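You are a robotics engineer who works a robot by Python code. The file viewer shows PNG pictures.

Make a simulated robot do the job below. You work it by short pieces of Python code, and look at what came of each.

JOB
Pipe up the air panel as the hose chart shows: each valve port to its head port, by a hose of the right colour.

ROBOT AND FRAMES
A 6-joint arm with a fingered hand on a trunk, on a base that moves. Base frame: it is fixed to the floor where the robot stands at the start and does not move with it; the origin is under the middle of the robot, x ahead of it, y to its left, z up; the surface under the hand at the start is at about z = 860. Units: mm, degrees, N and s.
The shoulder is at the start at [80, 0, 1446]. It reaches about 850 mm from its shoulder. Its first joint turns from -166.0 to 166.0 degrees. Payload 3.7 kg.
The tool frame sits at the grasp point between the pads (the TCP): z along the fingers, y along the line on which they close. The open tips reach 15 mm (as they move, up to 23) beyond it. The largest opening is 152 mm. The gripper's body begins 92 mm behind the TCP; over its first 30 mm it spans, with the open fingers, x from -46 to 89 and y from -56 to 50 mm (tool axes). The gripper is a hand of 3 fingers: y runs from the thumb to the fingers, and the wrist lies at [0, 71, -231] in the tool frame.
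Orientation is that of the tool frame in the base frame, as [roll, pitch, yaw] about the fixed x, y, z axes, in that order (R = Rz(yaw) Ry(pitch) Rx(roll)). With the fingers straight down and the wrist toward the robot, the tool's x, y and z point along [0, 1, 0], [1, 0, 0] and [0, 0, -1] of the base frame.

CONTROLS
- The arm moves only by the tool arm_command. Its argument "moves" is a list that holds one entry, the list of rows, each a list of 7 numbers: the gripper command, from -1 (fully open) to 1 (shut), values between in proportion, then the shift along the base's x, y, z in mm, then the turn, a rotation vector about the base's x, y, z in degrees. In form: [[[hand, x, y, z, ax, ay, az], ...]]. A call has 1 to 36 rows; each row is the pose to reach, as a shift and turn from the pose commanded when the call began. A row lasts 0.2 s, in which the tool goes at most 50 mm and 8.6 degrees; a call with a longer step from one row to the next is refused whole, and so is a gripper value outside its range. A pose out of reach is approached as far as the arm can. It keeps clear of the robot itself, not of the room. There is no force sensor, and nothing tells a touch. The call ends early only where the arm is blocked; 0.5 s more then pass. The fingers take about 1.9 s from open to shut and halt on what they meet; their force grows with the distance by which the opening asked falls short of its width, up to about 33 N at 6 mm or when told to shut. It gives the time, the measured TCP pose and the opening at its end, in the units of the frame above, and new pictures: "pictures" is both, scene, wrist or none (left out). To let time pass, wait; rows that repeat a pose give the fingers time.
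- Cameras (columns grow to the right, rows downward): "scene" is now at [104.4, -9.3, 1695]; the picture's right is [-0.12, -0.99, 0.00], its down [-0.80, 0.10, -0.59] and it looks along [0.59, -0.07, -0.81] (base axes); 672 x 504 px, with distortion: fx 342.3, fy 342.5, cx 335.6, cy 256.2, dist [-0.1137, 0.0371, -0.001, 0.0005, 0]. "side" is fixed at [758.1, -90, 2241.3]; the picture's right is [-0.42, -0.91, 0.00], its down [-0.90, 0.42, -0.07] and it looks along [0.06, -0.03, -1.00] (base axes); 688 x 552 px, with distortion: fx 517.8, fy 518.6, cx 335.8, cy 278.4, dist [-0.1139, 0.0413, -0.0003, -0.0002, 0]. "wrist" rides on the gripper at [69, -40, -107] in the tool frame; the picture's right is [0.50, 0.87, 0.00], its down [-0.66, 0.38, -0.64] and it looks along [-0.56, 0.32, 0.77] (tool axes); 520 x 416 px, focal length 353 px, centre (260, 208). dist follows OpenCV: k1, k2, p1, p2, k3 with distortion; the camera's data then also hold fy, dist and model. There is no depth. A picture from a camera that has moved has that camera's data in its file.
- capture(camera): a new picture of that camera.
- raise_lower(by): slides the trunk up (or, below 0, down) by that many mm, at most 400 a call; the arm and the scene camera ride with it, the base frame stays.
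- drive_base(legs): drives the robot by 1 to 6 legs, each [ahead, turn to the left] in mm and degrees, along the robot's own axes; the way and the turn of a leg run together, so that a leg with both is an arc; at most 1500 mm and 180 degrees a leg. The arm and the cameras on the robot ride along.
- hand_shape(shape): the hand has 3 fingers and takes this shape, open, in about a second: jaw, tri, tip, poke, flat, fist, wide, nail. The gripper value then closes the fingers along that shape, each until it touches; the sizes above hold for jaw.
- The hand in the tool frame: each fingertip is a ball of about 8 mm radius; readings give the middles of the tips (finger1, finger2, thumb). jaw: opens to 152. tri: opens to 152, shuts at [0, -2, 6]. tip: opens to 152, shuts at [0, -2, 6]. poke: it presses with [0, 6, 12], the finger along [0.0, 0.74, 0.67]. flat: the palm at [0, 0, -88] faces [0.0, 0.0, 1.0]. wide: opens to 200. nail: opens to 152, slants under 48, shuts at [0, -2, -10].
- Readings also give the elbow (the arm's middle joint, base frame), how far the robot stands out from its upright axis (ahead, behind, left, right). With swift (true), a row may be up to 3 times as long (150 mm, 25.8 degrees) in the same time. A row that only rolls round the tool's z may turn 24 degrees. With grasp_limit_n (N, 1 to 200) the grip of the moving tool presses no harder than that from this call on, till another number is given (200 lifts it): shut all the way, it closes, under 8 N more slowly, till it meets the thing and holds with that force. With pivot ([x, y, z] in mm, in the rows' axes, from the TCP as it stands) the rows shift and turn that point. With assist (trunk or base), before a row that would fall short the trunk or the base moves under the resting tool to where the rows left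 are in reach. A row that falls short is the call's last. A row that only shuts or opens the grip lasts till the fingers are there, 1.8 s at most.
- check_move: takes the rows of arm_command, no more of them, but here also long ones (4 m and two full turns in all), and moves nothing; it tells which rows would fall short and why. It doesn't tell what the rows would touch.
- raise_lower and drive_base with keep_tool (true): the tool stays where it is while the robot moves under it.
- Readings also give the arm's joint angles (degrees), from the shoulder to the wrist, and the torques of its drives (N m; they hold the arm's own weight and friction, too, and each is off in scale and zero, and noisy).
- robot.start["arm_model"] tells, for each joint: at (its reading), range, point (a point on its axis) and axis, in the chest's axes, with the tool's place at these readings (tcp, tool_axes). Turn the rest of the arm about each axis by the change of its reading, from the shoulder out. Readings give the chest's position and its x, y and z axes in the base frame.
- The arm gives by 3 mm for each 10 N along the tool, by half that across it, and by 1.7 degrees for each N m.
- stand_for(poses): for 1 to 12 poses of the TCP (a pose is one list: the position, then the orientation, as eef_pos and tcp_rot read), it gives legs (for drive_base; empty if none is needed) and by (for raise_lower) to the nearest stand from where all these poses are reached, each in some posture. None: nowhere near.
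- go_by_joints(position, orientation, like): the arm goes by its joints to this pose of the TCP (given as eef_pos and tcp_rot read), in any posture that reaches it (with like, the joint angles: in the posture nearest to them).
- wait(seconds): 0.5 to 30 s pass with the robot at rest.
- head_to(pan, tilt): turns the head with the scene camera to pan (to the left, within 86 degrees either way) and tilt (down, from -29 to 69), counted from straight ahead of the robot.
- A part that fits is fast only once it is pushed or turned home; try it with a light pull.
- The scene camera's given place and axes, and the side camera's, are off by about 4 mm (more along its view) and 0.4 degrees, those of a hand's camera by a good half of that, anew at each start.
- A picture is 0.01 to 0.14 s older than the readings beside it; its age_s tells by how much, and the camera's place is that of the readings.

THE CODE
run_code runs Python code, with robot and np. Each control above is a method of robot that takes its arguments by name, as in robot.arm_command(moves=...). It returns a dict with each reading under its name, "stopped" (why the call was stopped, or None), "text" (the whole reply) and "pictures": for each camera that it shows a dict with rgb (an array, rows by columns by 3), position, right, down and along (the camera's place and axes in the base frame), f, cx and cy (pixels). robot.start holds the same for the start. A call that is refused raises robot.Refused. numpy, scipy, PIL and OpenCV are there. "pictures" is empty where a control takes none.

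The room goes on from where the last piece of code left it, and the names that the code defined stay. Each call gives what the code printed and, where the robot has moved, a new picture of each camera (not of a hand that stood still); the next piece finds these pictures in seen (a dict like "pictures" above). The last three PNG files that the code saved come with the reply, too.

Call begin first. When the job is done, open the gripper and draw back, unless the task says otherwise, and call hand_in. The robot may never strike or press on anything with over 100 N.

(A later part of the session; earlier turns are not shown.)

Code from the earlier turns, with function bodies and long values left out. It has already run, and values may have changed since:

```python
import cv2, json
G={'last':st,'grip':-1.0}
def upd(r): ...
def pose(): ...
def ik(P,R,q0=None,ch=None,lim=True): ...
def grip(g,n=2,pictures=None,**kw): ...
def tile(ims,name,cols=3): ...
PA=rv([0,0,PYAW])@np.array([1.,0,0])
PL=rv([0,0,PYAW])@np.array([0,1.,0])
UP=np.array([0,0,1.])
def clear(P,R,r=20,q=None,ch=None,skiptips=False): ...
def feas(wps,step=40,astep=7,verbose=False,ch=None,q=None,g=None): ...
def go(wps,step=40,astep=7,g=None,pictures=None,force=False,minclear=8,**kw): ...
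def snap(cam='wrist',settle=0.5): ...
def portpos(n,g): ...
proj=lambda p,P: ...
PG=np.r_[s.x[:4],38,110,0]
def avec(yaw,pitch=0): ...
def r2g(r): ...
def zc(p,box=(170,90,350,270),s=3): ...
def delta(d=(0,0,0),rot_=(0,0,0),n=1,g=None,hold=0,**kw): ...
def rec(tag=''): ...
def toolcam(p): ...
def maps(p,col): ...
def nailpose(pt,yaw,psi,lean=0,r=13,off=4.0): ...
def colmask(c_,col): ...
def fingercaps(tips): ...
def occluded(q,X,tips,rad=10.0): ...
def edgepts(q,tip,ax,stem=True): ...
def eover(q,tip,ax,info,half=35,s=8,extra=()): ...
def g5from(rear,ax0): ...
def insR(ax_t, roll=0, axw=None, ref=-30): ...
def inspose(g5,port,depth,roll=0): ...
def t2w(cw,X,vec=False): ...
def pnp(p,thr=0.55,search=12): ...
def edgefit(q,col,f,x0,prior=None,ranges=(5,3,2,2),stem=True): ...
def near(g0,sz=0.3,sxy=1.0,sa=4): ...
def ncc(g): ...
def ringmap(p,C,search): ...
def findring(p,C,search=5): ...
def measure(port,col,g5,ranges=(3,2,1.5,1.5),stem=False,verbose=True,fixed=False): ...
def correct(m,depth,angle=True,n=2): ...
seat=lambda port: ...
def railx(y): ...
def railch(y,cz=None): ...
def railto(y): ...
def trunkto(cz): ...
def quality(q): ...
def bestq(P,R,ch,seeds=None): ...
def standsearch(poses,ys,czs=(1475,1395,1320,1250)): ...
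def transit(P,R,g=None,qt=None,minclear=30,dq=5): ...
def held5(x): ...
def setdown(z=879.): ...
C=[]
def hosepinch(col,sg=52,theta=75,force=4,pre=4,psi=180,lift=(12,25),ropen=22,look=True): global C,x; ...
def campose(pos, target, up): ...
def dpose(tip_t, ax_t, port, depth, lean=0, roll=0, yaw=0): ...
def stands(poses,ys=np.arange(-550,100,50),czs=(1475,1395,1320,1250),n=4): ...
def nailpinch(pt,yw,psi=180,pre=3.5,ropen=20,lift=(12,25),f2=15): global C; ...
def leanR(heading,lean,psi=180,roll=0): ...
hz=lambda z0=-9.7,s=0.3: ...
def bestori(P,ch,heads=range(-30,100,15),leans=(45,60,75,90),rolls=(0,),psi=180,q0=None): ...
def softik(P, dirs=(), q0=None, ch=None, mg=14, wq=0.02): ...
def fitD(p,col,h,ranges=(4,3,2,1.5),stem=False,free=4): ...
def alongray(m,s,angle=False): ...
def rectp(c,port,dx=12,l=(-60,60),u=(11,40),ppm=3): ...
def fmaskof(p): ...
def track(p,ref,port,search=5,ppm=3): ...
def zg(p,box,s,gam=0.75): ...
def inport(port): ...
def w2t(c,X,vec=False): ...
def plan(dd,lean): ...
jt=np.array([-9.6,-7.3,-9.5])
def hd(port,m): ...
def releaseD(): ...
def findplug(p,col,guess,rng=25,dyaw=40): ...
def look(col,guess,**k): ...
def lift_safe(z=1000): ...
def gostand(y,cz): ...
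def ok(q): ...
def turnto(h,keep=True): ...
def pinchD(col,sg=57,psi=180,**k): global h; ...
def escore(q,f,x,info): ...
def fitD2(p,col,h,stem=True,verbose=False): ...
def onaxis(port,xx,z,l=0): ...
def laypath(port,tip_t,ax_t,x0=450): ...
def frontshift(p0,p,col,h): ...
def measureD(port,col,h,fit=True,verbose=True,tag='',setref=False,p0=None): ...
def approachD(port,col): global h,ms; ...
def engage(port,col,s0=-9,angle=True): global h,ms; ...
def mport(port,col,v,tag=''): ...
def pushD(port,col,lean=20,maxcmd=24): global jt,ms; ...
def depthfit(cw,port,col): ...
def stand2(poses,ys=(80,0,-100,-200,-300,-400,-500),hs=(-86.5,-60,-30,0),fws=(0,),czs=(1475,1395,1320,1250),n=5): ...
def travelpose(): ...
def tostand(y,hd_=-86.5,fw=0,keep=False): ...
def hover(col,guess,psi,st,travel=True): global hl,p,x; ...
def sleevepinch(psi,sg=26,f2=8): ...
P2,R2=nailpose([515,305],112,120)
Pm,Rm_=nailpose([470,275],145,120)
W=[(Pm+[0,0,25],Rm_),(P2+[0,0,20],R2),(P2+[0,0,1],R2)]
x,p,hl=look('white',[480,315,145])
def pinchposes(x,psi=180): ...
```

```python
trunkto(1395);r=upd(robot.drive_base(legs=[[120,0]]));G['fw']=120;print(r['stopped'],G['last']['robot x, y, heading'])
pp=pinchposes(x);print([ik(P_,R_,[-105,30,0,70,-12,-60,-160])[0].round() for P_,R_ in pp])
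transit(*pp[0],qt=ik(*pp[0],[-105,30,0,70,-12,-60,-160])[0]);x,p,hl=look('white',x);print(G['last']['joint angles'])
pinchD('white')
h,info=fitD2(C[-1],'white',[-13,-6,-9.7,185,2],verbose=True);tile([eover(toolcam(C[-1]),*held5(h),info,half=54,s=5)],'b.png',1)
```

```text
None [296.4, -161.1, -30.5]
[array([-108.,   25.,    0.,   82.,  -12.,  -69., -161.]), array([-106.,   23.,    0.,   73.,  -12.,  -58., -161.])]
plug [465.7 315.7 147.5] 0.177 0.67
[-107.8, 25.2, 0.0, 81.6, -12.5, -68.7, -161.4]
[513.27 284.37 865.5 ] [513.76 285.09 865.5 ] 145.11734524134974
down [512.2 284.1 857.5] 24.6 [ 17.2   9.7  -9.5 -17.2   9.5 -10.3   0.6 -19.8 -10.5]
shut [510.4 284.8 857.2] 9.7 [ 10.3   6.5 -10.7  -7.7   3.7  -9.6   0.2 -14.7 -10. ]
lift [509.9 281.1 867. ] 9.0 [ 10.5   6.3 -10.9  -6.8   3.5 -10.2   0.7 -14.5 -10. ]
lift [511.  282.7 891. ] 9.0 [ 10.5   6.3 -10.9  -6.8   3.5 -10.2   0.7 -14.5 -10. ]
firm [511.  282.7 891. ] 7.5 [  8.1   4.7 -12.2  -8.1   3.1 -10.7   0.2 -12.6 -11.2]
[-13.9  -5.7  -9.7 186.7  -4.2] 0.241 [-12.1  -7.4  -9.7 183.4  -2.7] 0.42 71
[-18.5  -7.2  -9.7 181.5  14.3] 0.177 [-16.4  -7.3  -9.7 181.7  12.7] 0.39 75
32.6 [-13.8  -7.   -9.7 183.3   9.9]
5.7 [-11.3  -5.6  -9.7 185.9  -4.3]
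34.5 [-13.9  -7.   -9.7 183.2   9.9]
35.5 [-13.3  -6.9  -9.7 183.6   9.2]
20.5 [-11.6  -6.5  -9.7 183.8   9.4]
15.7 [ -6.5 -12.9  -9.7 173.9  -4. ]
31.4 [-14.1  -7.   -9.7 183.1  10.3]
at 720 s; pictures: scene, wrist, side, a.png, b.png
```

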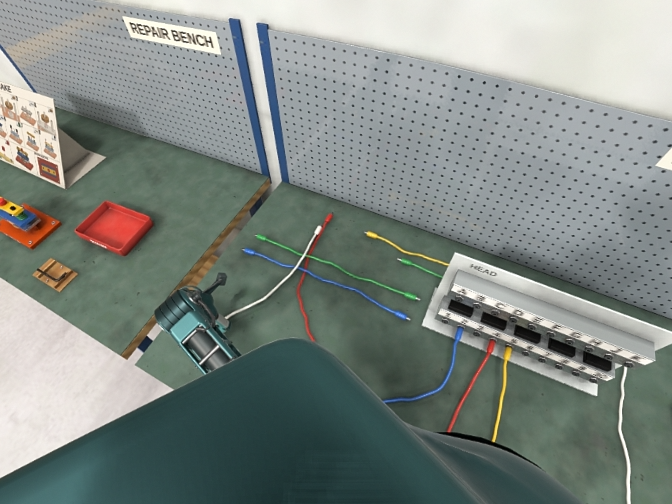

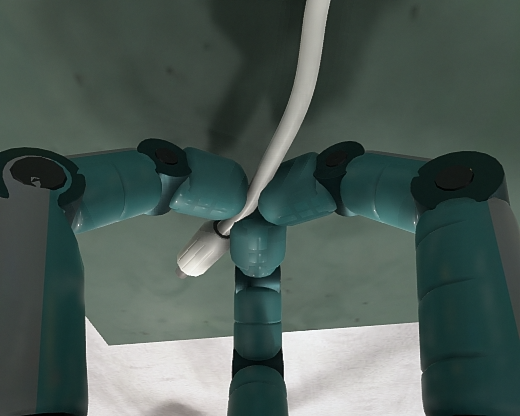

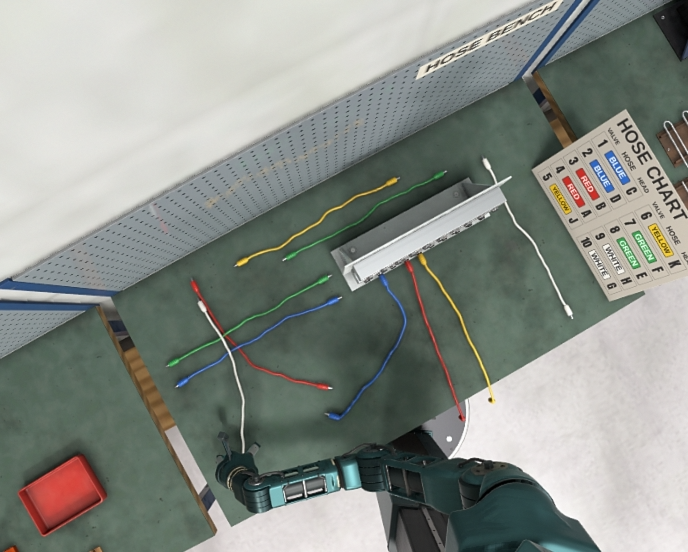

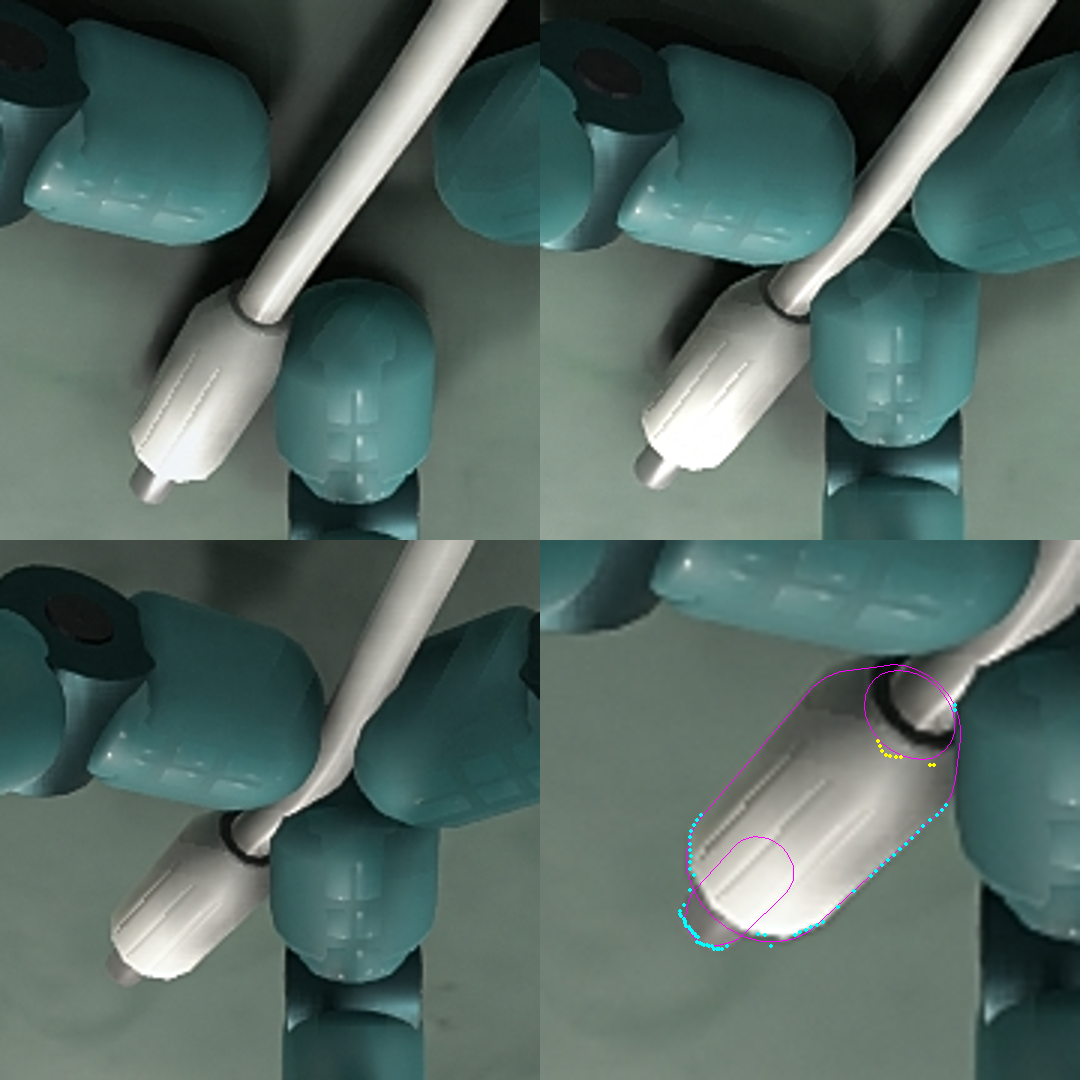

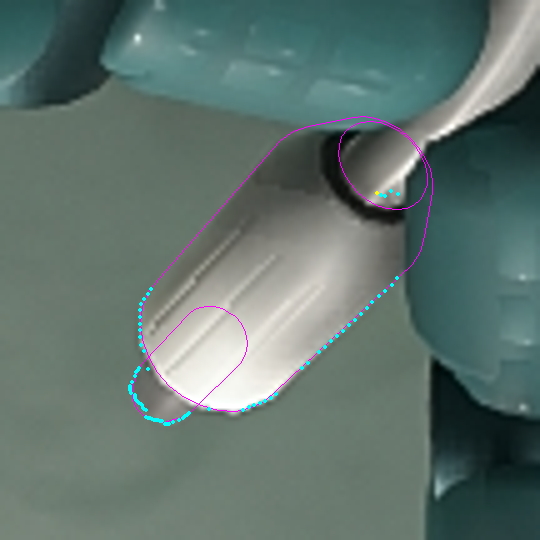

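```python
h=np.array([-15,-7.1,-9.7,182.5,11.5])
trunkto(1475)
W=[([570,240,1070],leanR(135,28)),([650,190,1210],leanR(110,58)),([690,130,1365],leanR(90,88))]
print(feas(W,30,7));go(W,step=30,astep=7)
W=[([640,-100,1365],leanR(90,90))];print(feas(W,30,7));go(W,step=30,astep=7)
p1=snap('side');p2=snap('scene',0)
```

```text
{'margin': 8.5, 'err': 0.0, 'maxjump': 7.5, 'q': array([ -51.87,   15.15,    0.  ,  138.47,   31.21,  -68.59, -104.59]), 'clear': (133.6, 'table', 'f1tip')}
{'margin': 0.0, 'err': 1.7, 'maxjump': 7.5, 'q': array([   2.51,   10.36,    0.  ,  143.7 ,   83.93,  -87.04, -115.77]), 'clear': (207.7, 'plate', 'cam')}
at 729 s; pictures: scene, wrist, side
```

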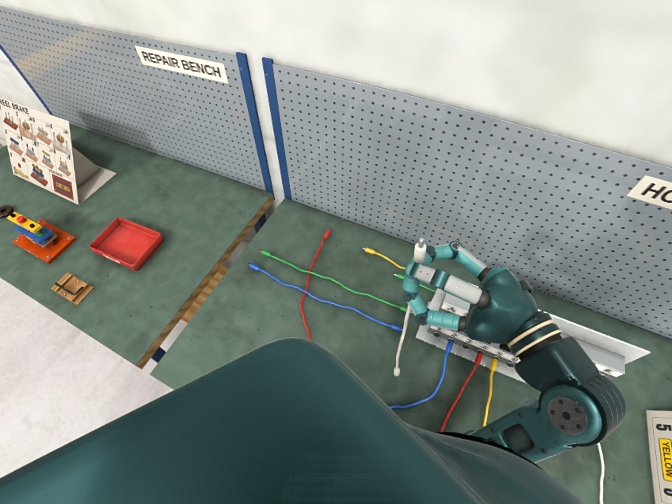

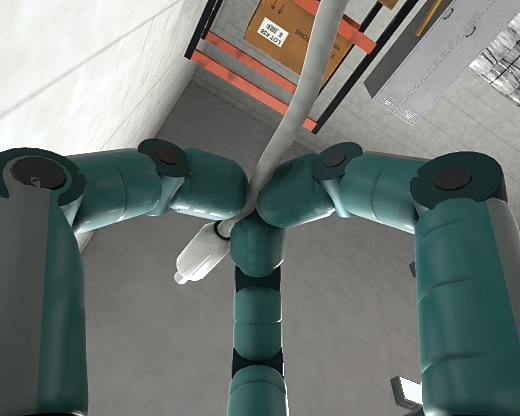

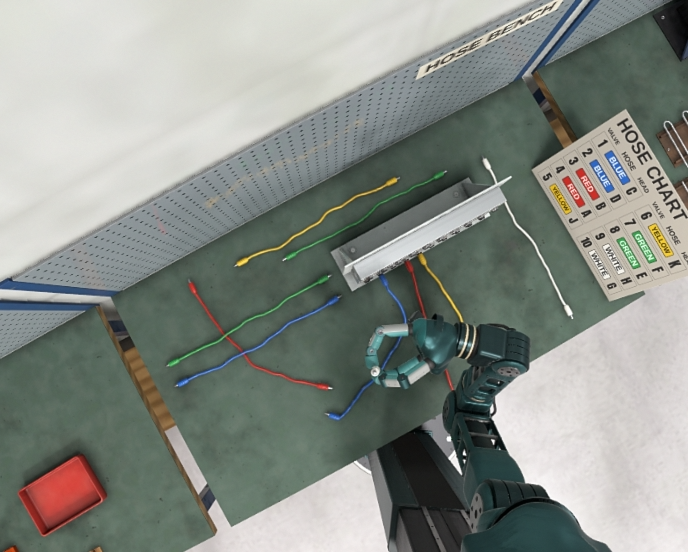

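```python
def torail_keep():
    if G['fw']: upd(robot.drive_base(legs=[[-float(G['fw']),0]],keep_tool=True));G['fw']=0
    turnto(-86.5,True)
def laydown(port,dy=148):
    global W
    tip_t,ax_t=held5(h);bx,by,_=G['last']['robot x, y, heading']
    go([([bx+400,by-60,1365],leanR(90,90))],step=30)
    railto(portpos(port,PG)[1]+dy)
    W=laypath(port,tip_t,ax_t);W[0]=(onaxis(port,455,1345),leanR(98,90));W[1]=(onaxis(port,455,1300),leanR(98,90));print(feas(W,25,6))
    go([(onaxis(port,560,1365),leanR(92,90))]+W[:1],step=20,astep=6);upd(robot.wait(seconds=1));go(W[1:],step=25,astep=5.5)
    upd(robot.raise_lower(by=-80.,keep_tool=True))
torail_keep();laydown('9')
```

```text
{'margin': 4.3, 'err': 0.0, 'maxjump': 13.6, 'q': array([-86.16,  24.29,   0.  ,  65.76, -40.22, -77.37, -87.19]), 'clear': (56.8, 'table', 'f1')}
at 759 s; pictures: scene, wrist, side
```

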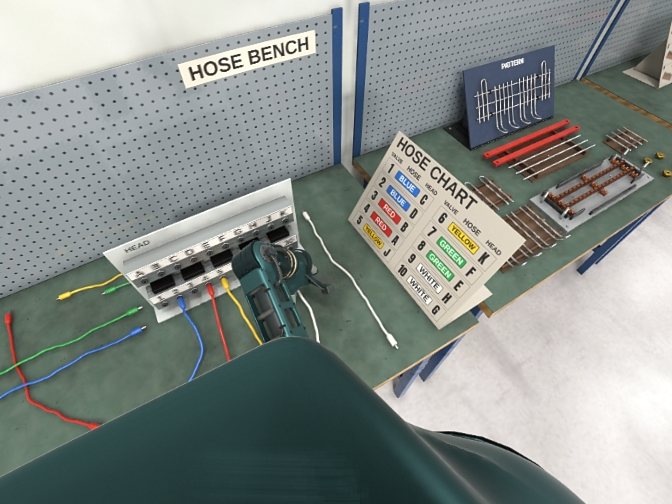

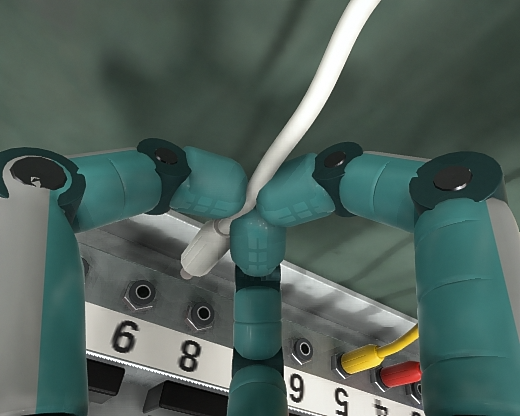

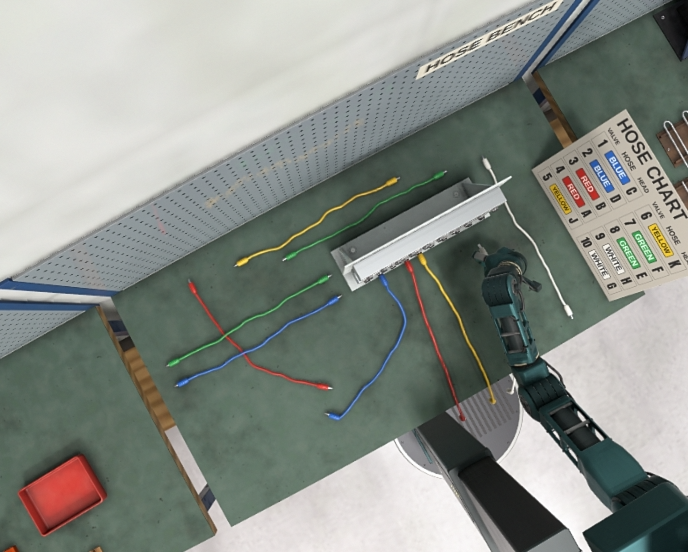

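```python
_maps=maps;_colmask=colmask
def maps(p,col):
    if col!='wp': return _maps(p,col)
    L,Ls,fing=_maps(p,'white');g=cv2.GaussianBlur(p['rgb'].astype(np.float32),(0,0),0.6).mean(2);ref=G['wref'](g)
    return L*np.clip((g/ref-0.6)/0.2,0,1),Ls,fing
def colmask(c,col):
    if col!='wp': return _colmask(c,col)
    return c.mean(-1)/150*0.999+0*c[...,0]
G['wref']=lambda g:np.percentile(g[244:262,190:208],60)
m=measureD('9','white',h,fit=False,setref=True);correct(m,-21);m=measureD('9','white',h,fit=False,setref=True)
alongray(m,-14);m2=measureD('9','white',h,fit=False)
L=maps(m2['p'],'wp')[0]
tile([zg(m['p'],(140,205,250,315),5,1),zg(m2['p'],(140,205,250,315),5,1),cv2.resize(np.repeat((L[205:315,140:250,None]*255).astype(np.uint8),3,2),None,fx=5,fy=5),m2['im']],'a.png',2)
```

```text
 dlu [-50.8   4.6   8.1] s -46.2 perp [-12.2  14.1 -13.6] ang [ 0.1 -0.1] h  sh [0. 0.] ['6', '8', '9'] [ 0.5  2.9 -0. ] tq6 0.7
 dlu [-20.6  -0.3   0.2] s -17.9 perp [-5.5  3.3 -8. ] ang [-0.   0.4] h  sh [0. 0.] ['6', '7', '9', '10'] [0.9 3.  0.6] tq6 0.6
 dlu [-12.3  -3.5   6.5] s -14.3 perp [ 0.  -0.3 -0.1] ang [0.1 0.5] h  sh [0. 0.] 0.94 [0.5 3.2 0.2] tq6 0.62
at 763 s; pictures: scene, wrist, side, a.png
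```

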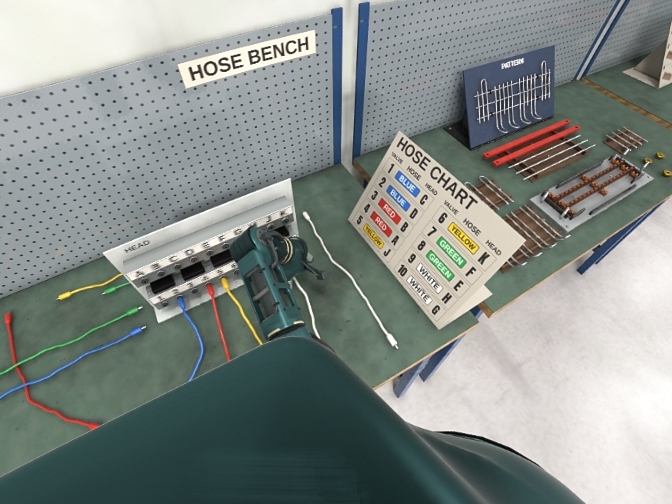

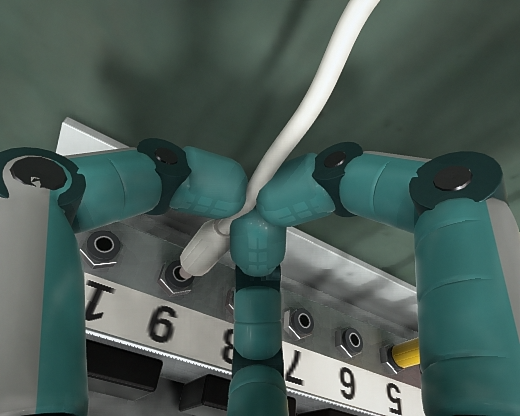

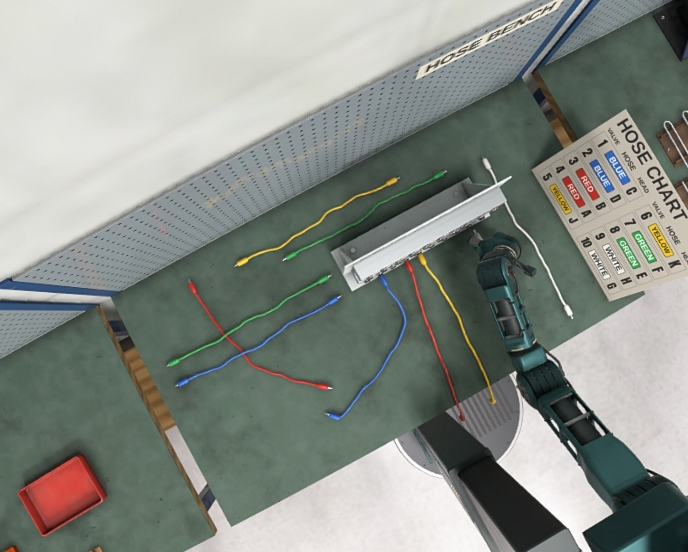

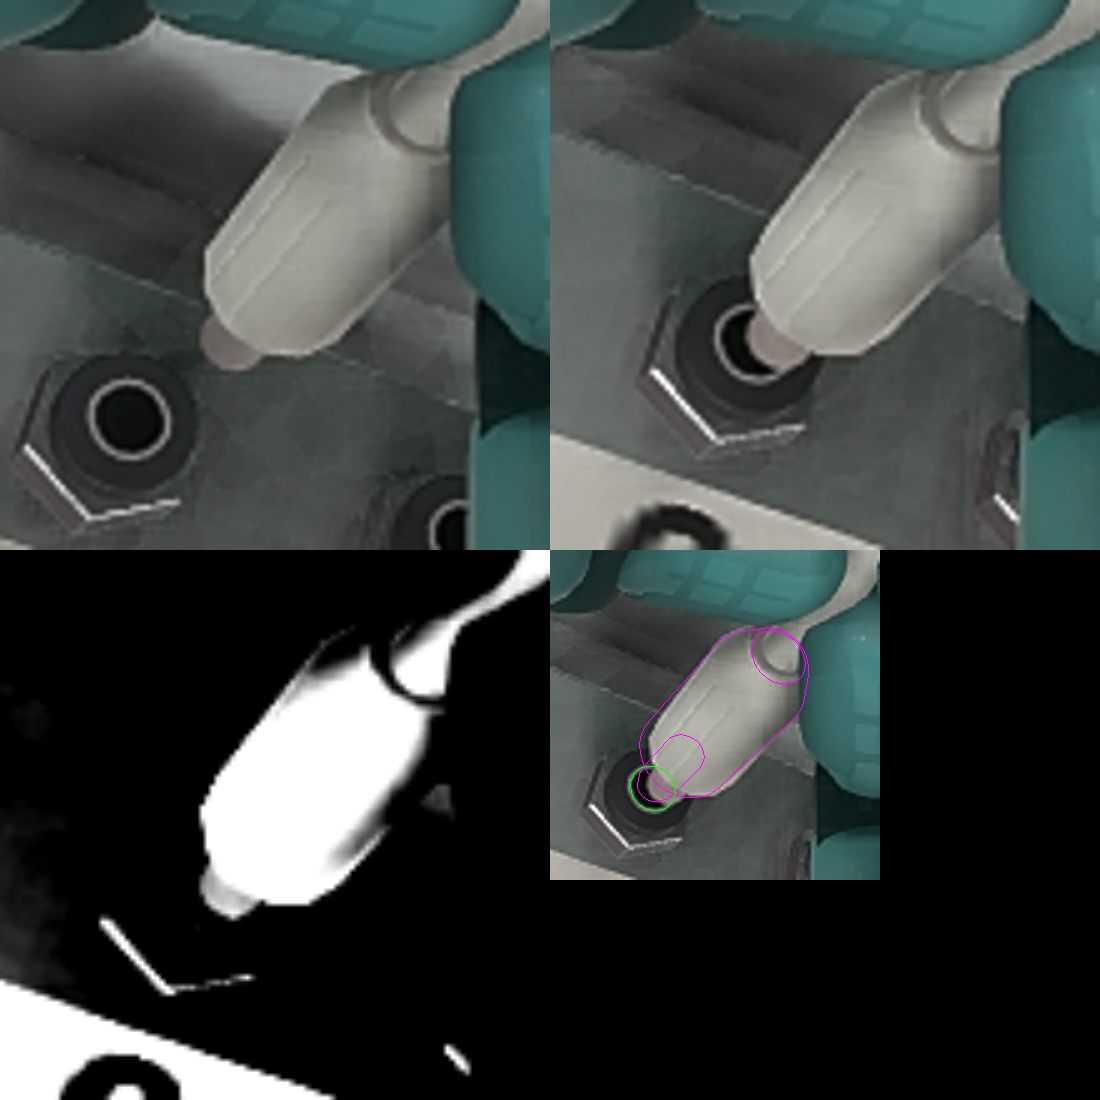

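```python
ms=[measureD('9','wp',h)];h=ms[-1]['h'];G['p0']=ms[-1]['p']
engage('9','wp')
```

```text
dlu [-14.2  -2.3   7.1] s -16.0 perp [-0.6  1.4 -0.2] ang [1.5 2.1] h [-13.1  -6.9  -9.7 181.1   9.9] sh [0. 0.] 0.95 [0.5 3.2 0.2] tq6 0.66
 dlu [-7.  -1.5  3.9] s -8.1 perp [-0.   0.4  0.2] ang [1.5 2. ] h  sh [ 2.9 -4.1] 0.94 [ 0.5  3.9 -0.2] tq6 0.52
 dlu [-8.7 -2.5  4.1] s -9.9 perp [-0.3 -0.4 -0.8] ang [-0.  -0.1] h [-13.   -7.   -9.7 181.2  10. ] sh [0. 0.] 0.9 [0.5 3.1 0. ] tq6 0.48
 dlu [-3.5 -1.2  2.4] s -4.4 perp [ 0.2 -0.3  0.2] ang [ 0.  -0.2] h  sh [-0.1 -0.4] 0.91 [ 0.6  2.7 -0.2] tq6 0.63
 dlu [-4.6 -0.7  2.3] s -5.1 perp [-0.3  0.3 -0.2] ang [ 0.  -0.2] h  sh [-0.  -0.5] 0.9 [0.6 2.8 0.3] tq6 0.51
 dlu [-0.1 -0.2  0.2] s -0.2 perp [ 0.1 -0.2  0.1] ang [ 0. -0.] h  sh [ 0.1 -0.6] 0.89 [ 0.5  2.9 -0.9] tq6 0.59
 dlu [ 1.3  0.3 -0.2] s 1.2 perp [0.2 0.  0.4] ang [ 0.1 -0. ] h  sh [-1.1  0.8] 0.91 [ 0.5  3.8 -0.3] tq6 0.84
at 772 s; pictures: scene, wrist, side, a.png
```

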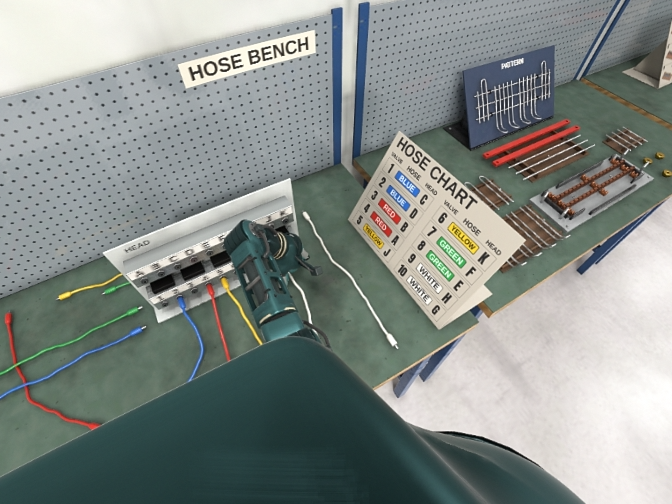

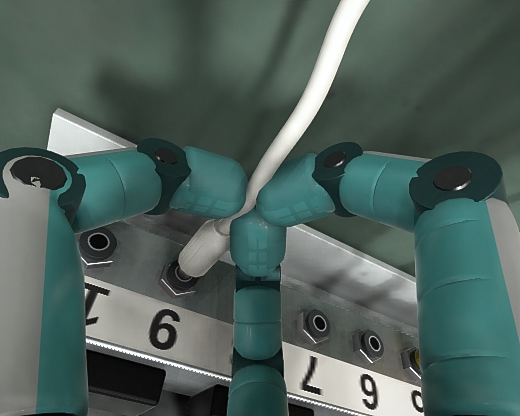

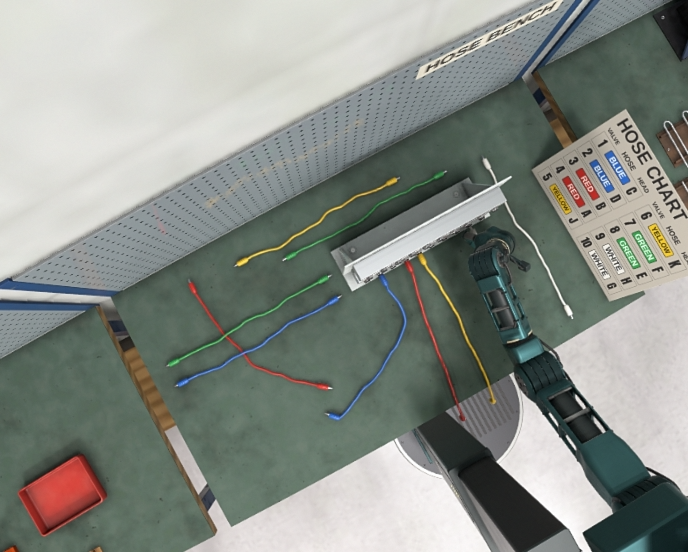

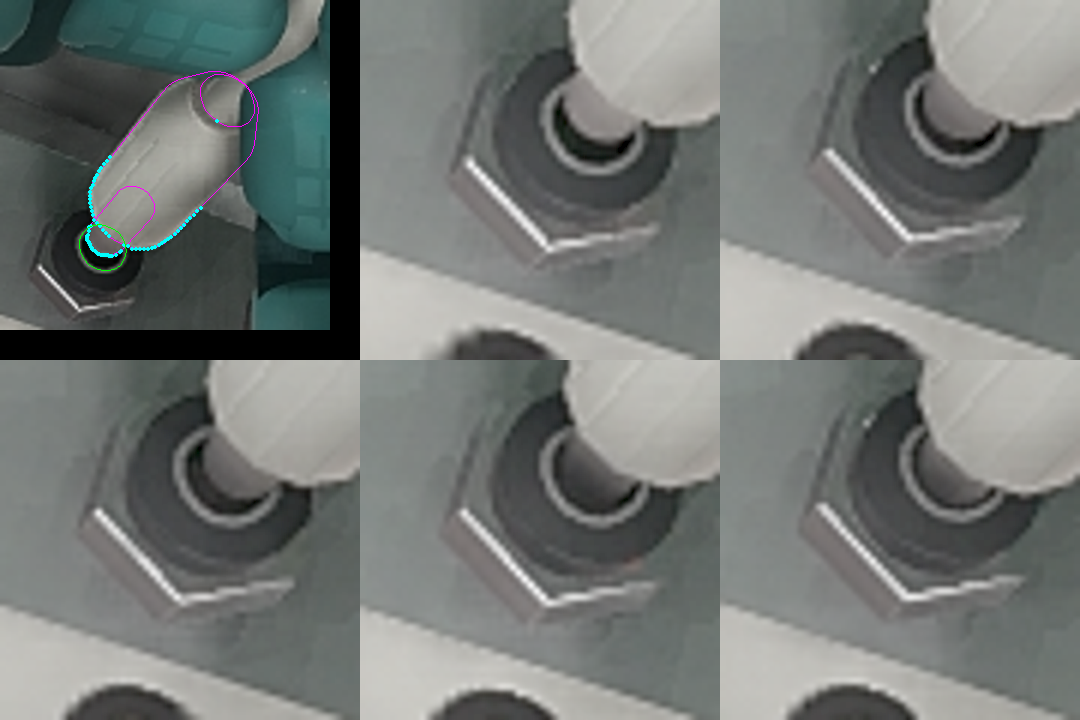

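```python
def mport(port,col,tag=''):
    p=snap();cw,d,sc,_=track(p,G['ref'],port);dep=depthfit(cw,port,col)
    j=t2w(cw,jt)-portpos(port,PG);e=np.array([j@PA+42,j@PL,j[2]])
    print(tag,'depth',dep,'hand',e.round(1),'trk',round(sc,2),'clr',clear(*pose(),10)[0],'tq',G['last']['joint torques'][3:],G['last']['grip_width'])
    return dict(p=p,dep=dep,e=e,cw=cw,tq=G['last']['joint torques'][5])
def pushD(port,col,lean=None,maxcmd=24):
    global ms,jt
    jt=h[:3].copy();grip(1,2,grasp_limit_n=25)
    if lean is None: lean=max(0,18-np.degrees(np.arcsin(pose()[1][:,2]@PA)))
    ms=[mport(port,col)];cmd=0;ln=0;ok_=False
    while cmd<maxcmd:
        e=ms[-1]['e'];lat=-(PL*np.clip(e[1],-2,2)+UP*np.clip(e[2],-2,2))*(0.8 if cmd==0 else 0.3)
        st=1.5 if cmd==0 else 2.5;dl=0 if cmd==0 else max(0,min(4,lean-ln))
        if clear(pose()[0]+PA*st,pose()[1],10)[0]<2 and dl<4: dl=4
        delta(PA*st+lat,-PL*dl,n=2,pivot=list(map(float,pose()[1]@jt)));cmd+=st;ln+=dl
        ms.append(mport(port,col,tag='cmd %.1f'%cmd));d_=ms[-1]['dep']
        if cmd>8 and d_>9.3 and (d_-ms[-2]['dep']>2.6 or d_>11.5): ok_=True;break
        if abs(ms[-1]['e'][1:]).max()>5: break
    n1=len(ms)
    if ok_:
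        for dd in (2,-14,4.5):
            delta(PA*dd,n=max(2,int(abs(dd)/3)));ms.append(mport(port,col,tag='test %d'%dd))
    sel=[ms[0],ms[max(0,n1-2)],ms[n1-1]]+ms[n1:] if ok_ else ms[-6:]
    tile([zg(m['p'],(145,205,255,315),3) for m in sel],'a.png',3);return ok_ and ms[-2]['dep']>ms[-3]['dep']-1.6
print(pushD('9','wp'))
```

```text
depth 2.0 hand [ 1.3  0.2 -0.2] trk 0.91 clr 11.7 tq [3.83, -0.48, 0.85, 0.34] 5.8
cmd 1.5 depth 2.75 hand [ 3.3  0.5 -0.7] trk 0.93 clr 11.5 tq [4.36, -0.45, 1.1, 0.37] 5.8
cmd 4.0 depth 4.0 hand [ 3.7 -0.   0.4] trk 0.96 clr 11.4 tq [4.67, -0.38, 1.52, 0.67] 5.7
cmd 6.5 depth 5.75 hand [ 6.8  0.9 -0.3] trk 0.93 clr 13.7 tq [4.45, -0.44, 1.47, 0.5] 5.2
cmd 9.0 depth 6.75 hand [ 7.9 -0.3 -0.4] trk 0.93 clr 11.2 tq [4.91, -0.38, 1.81, 0.64] 5.2
cmd 11.5 depth 7.5 hand [ 9.  -0.   0.1] trk 0.93 clr 9.1 tq [5.45, -0.31, 2.42, 0.87] 5.2
cmd 14.0 depth 8.0 hand [11.1  0.  -0.9] trk 0.92 clr 10.0 tq [5.77, -0.21, 2.68, 0.91] 5.6
cmd 16.5 depth 8.75 hand [11.6 -0.2 -0.5] trk 0.93 clr 8.0 tq [5.96, -0.24, 2.91, 1.09] 5.1
cmd 19.0 depth 9.75 hand [14.   0.1 -1. ] trk 0.91 clr 5.3 tq [5.89, -0.26, 3.26, 1.22] 4.9
cmd 21.5 depth 10.25 hand [15.6  0.5 -1.6] trk 0.92 clr 4.8 tq [6.18, -0.54, 3.75, 1.21] 5.0
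cmd 24.0 depth 10.75 hand [16.8  0.2 -1.2] trk 0.93 clr 1.3 tq [7.22, -0.63, 4.04, 1.5] 4.9
False
at 785 s; pictures: scene, wrist, side, a.png
```

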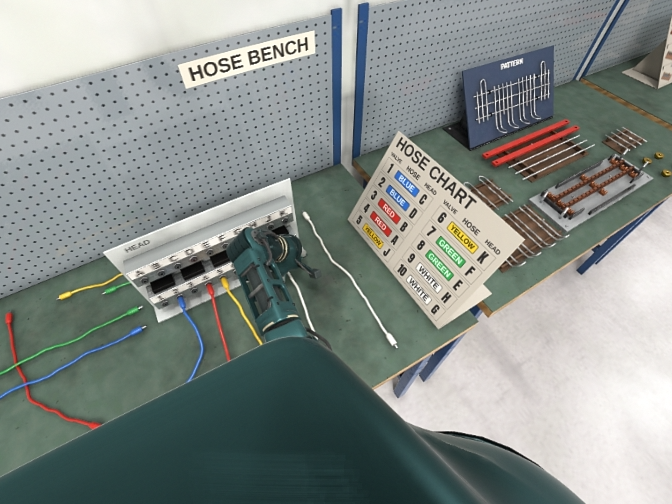

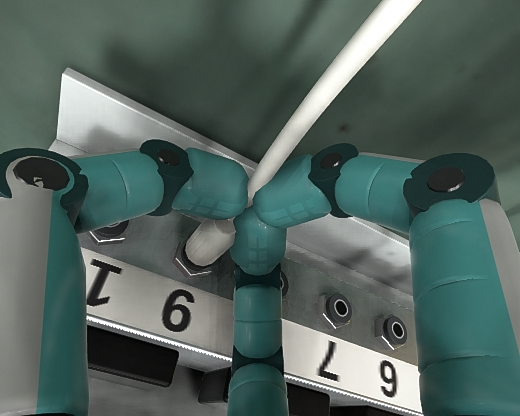

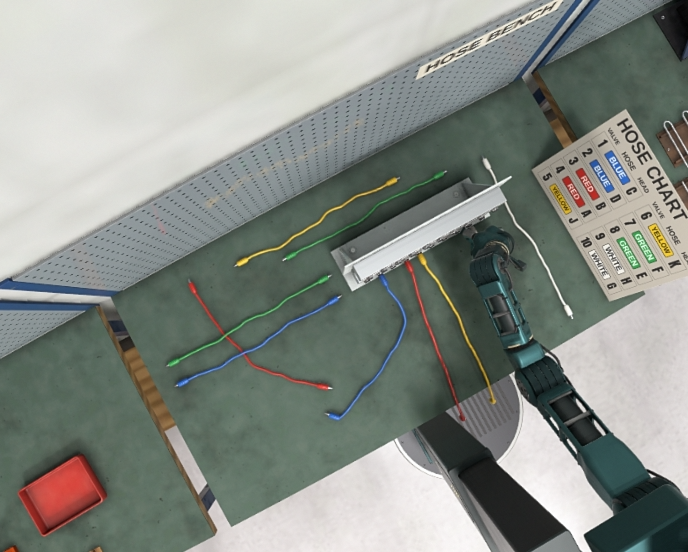

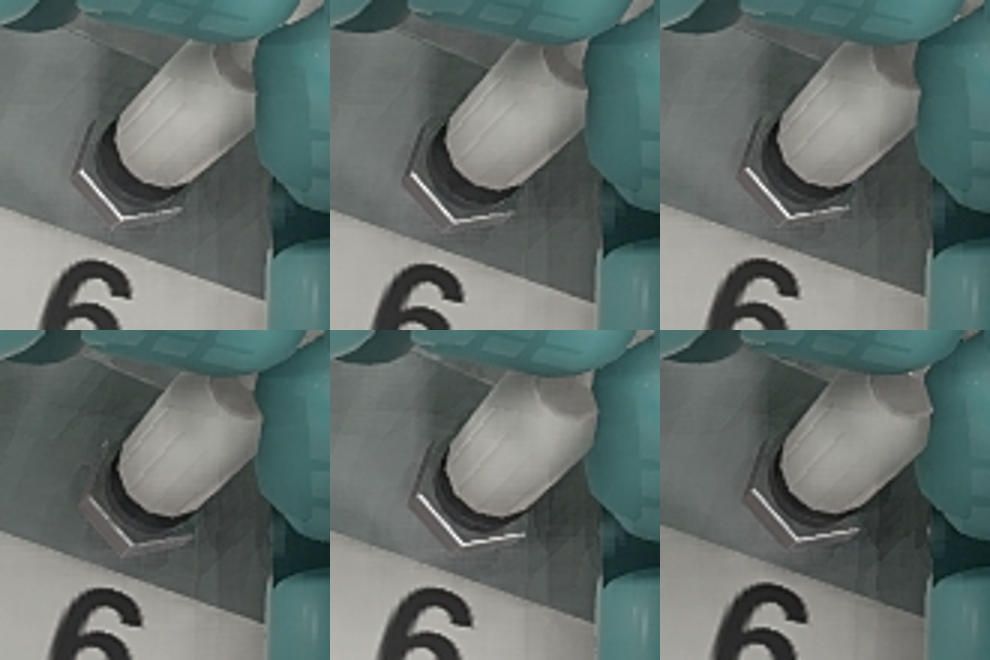

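```python
tile([zg(m['p'],(165,175,285,295),5,0.9) for m in (ms[0],ms[3],ms[6],ms[-1])],'a.png',2)
for m in (ms[0],ms[3],ms[6],ms[-1]): print(m['p']['tips'].ravel())
```

```text
[  7.    3.8 -11.8  -6.    3.3 -11.3   0.7 -12.7 -10.2]
[  7.    3.8 -11.8  -6.    3.3 -11.3   0.7 -12.7 -10.2]
[  7.    3.8 -11.8  -6.    3.3 -11.3  -0.4 -13.4  -9.7]
[  7.    3.8 -11.8  -4.9   2.7 -12.7  -0.2 -12.9  -9.8]
at 785 s; pictures: a.png
```

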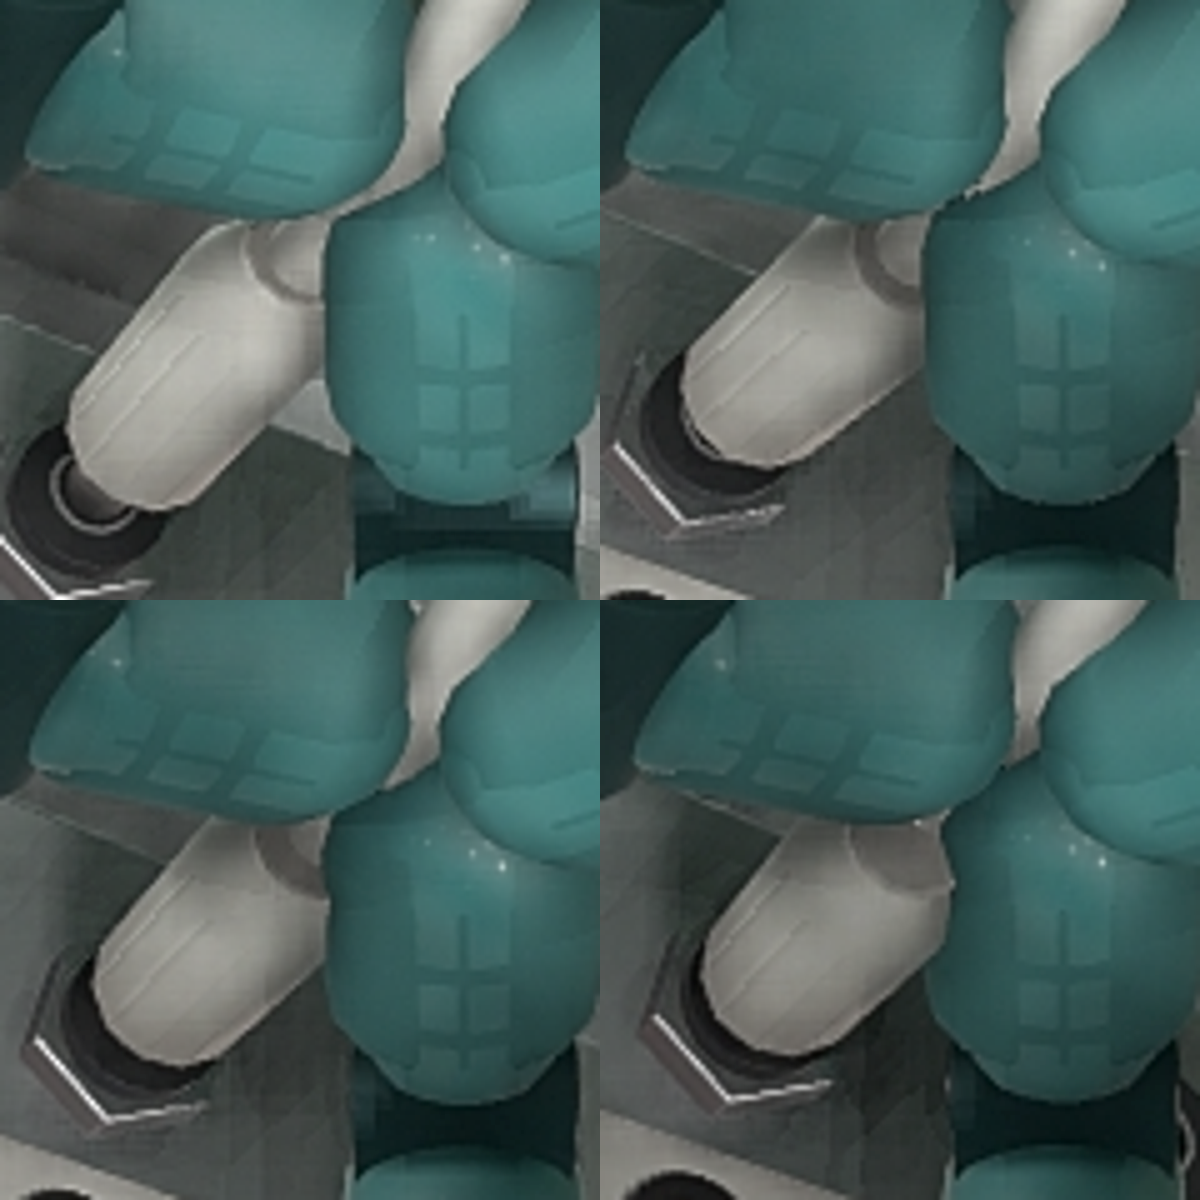

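```python
m=ms[-1];ims=[]
for d_ in (10.75,13):
    ims.append(eover(m['cw'],portpos('9',PG)+PA*d_,PA,None,half=40,s=7))
tile(ims,'a.png',2)
print(proj(m['cw'],portpos('9',PG)+PA*(10.75-42)))
```

```text
[[231.23 221.74]]
at 785 s; pictures: a.png
```

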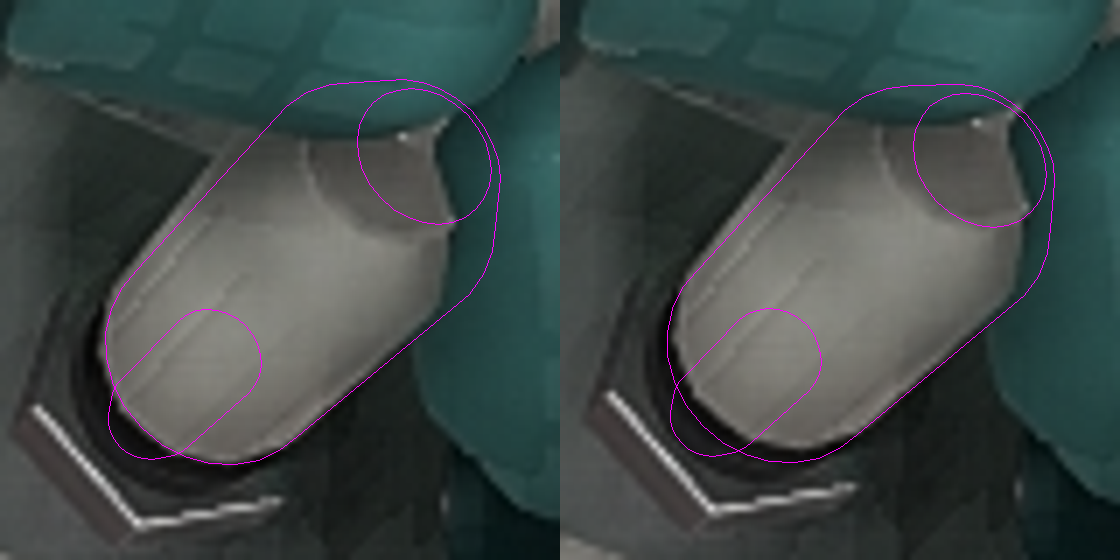

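```python
n0=len(ms)
delta(PL*2-UP*0.7,-PL*4,n=3,pivot=list(map(float,pose()[1]@jt)));ms.append(mport('9','wp'))
for k in range(2):
    delta(PA*2,n=2);ms.append(mport('9','wp'))
    if ms[-1]['dep']>12.2: break
tile([eover(m['cw'],portpos('9',PG)+PA*m['dep'],PA,None,half=40,s=5) for m in ms[n0-1:]],'a.png',2)
```

```text
depth 11.25 hand [19.2  2.4 -2.5] trk 0.86 clr 3.8 tq [6.63, -0.47, 3.34, 1.15] 4.8
 depth 11.0 hand [19.6  2.  -2.8] trk 0.87 clr 2.3 tq [7.2, -0.64, 3.33, 1.26] 4.8
 depth 11.75 hand [22.7  2.5 -3.2] trk 0.85 clr -0.3 tq [7.99, -0.79, 3.76, 1.3] 4.7
at 789 s; pictures: scene, wrist, side, a.png
```

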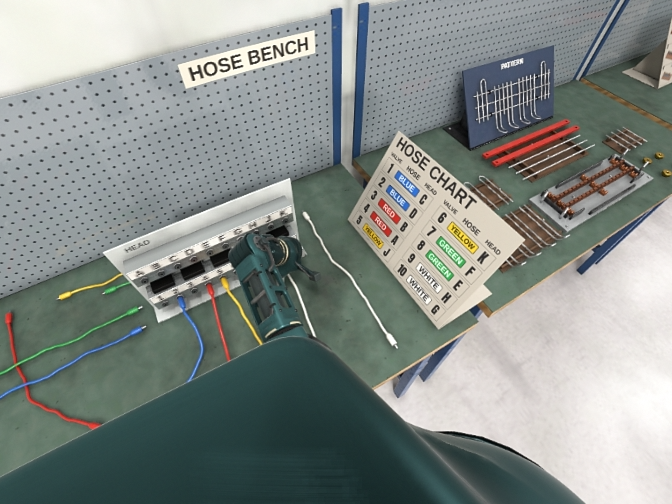

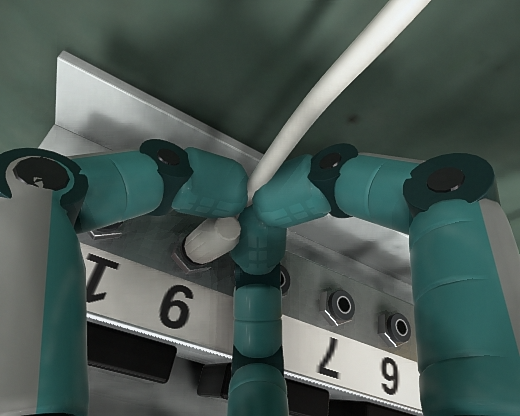

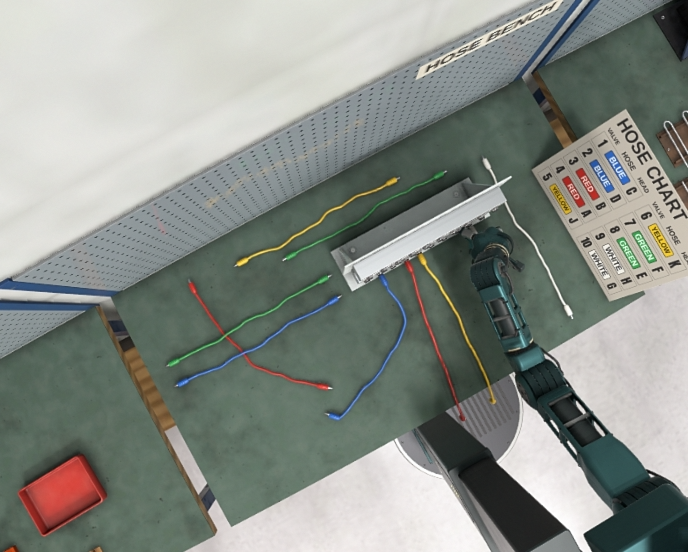

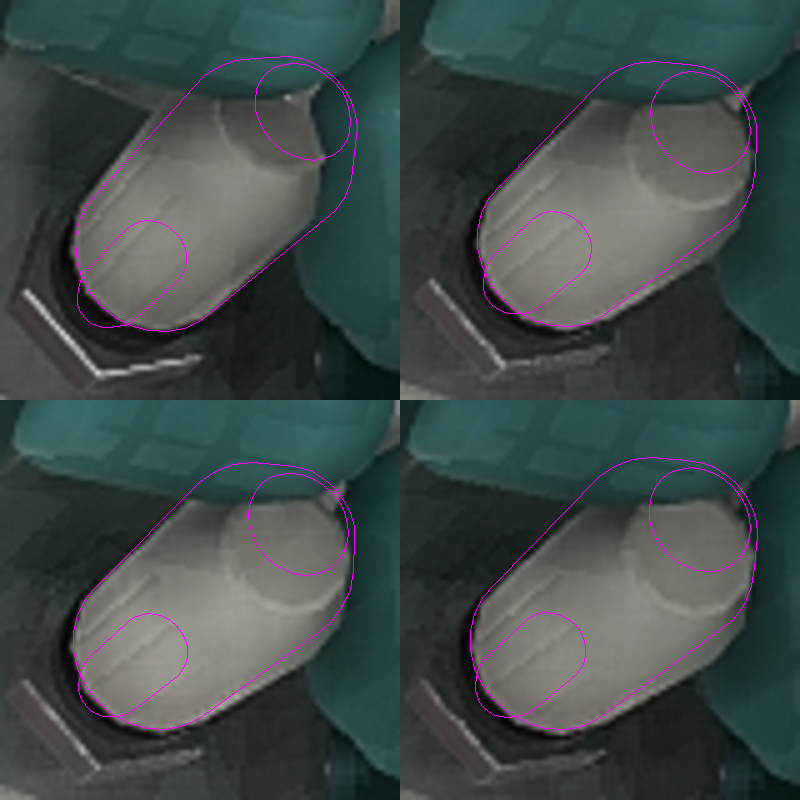

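```python
n0=len(ms)
for dd,ex in ((-6,UP*1.5-PL*1),(-6,UP*1-PL*1),(-6,0*UP),(-5,0*UP),(-4,0*UP)):
    delta(PA*dd+ex,n=3);ms.append(mport('9','wp'))
    if ms[-1]['tq']<-0.2: break
tile([eover(m['cw'],portpos('9',PG)+PA*m['dep'],PA,None,half=40,s=5) for m in ms[n0:]],'a.png',3)
```

```text
depth 11.25 hand [19.6  2.  -1.7] trk 0.88 clr 2.3 tq [6.72, -1.14, 2.22, 0.82] 3.1
 depth 12.25 hand [17.9  1.6 -0.4] trk 0.85 clr 6.6 tq [5.57, -1.3, 1.37, 0.58] 2.7
 depth 11.25 hand [11.3  0.   2.1] trk 0.89 clr 9.8 tq [4.53, -0.73, 1.05, 0.37] 1.0
 depth 11.5 hand [8.9 0.1 2.3] trk 0.89 clr 13.5 tq [3.33, -0.69, 0.05, 0.14] 0.5
 depth 11.5 hand [7.9 0.6 2.8] trk 0.89 clr 15.5 tq [3.1, -0.84, -0.61, -0.19] 0.2
at 801 s; pictures: scene, wrist, side, a.png
```

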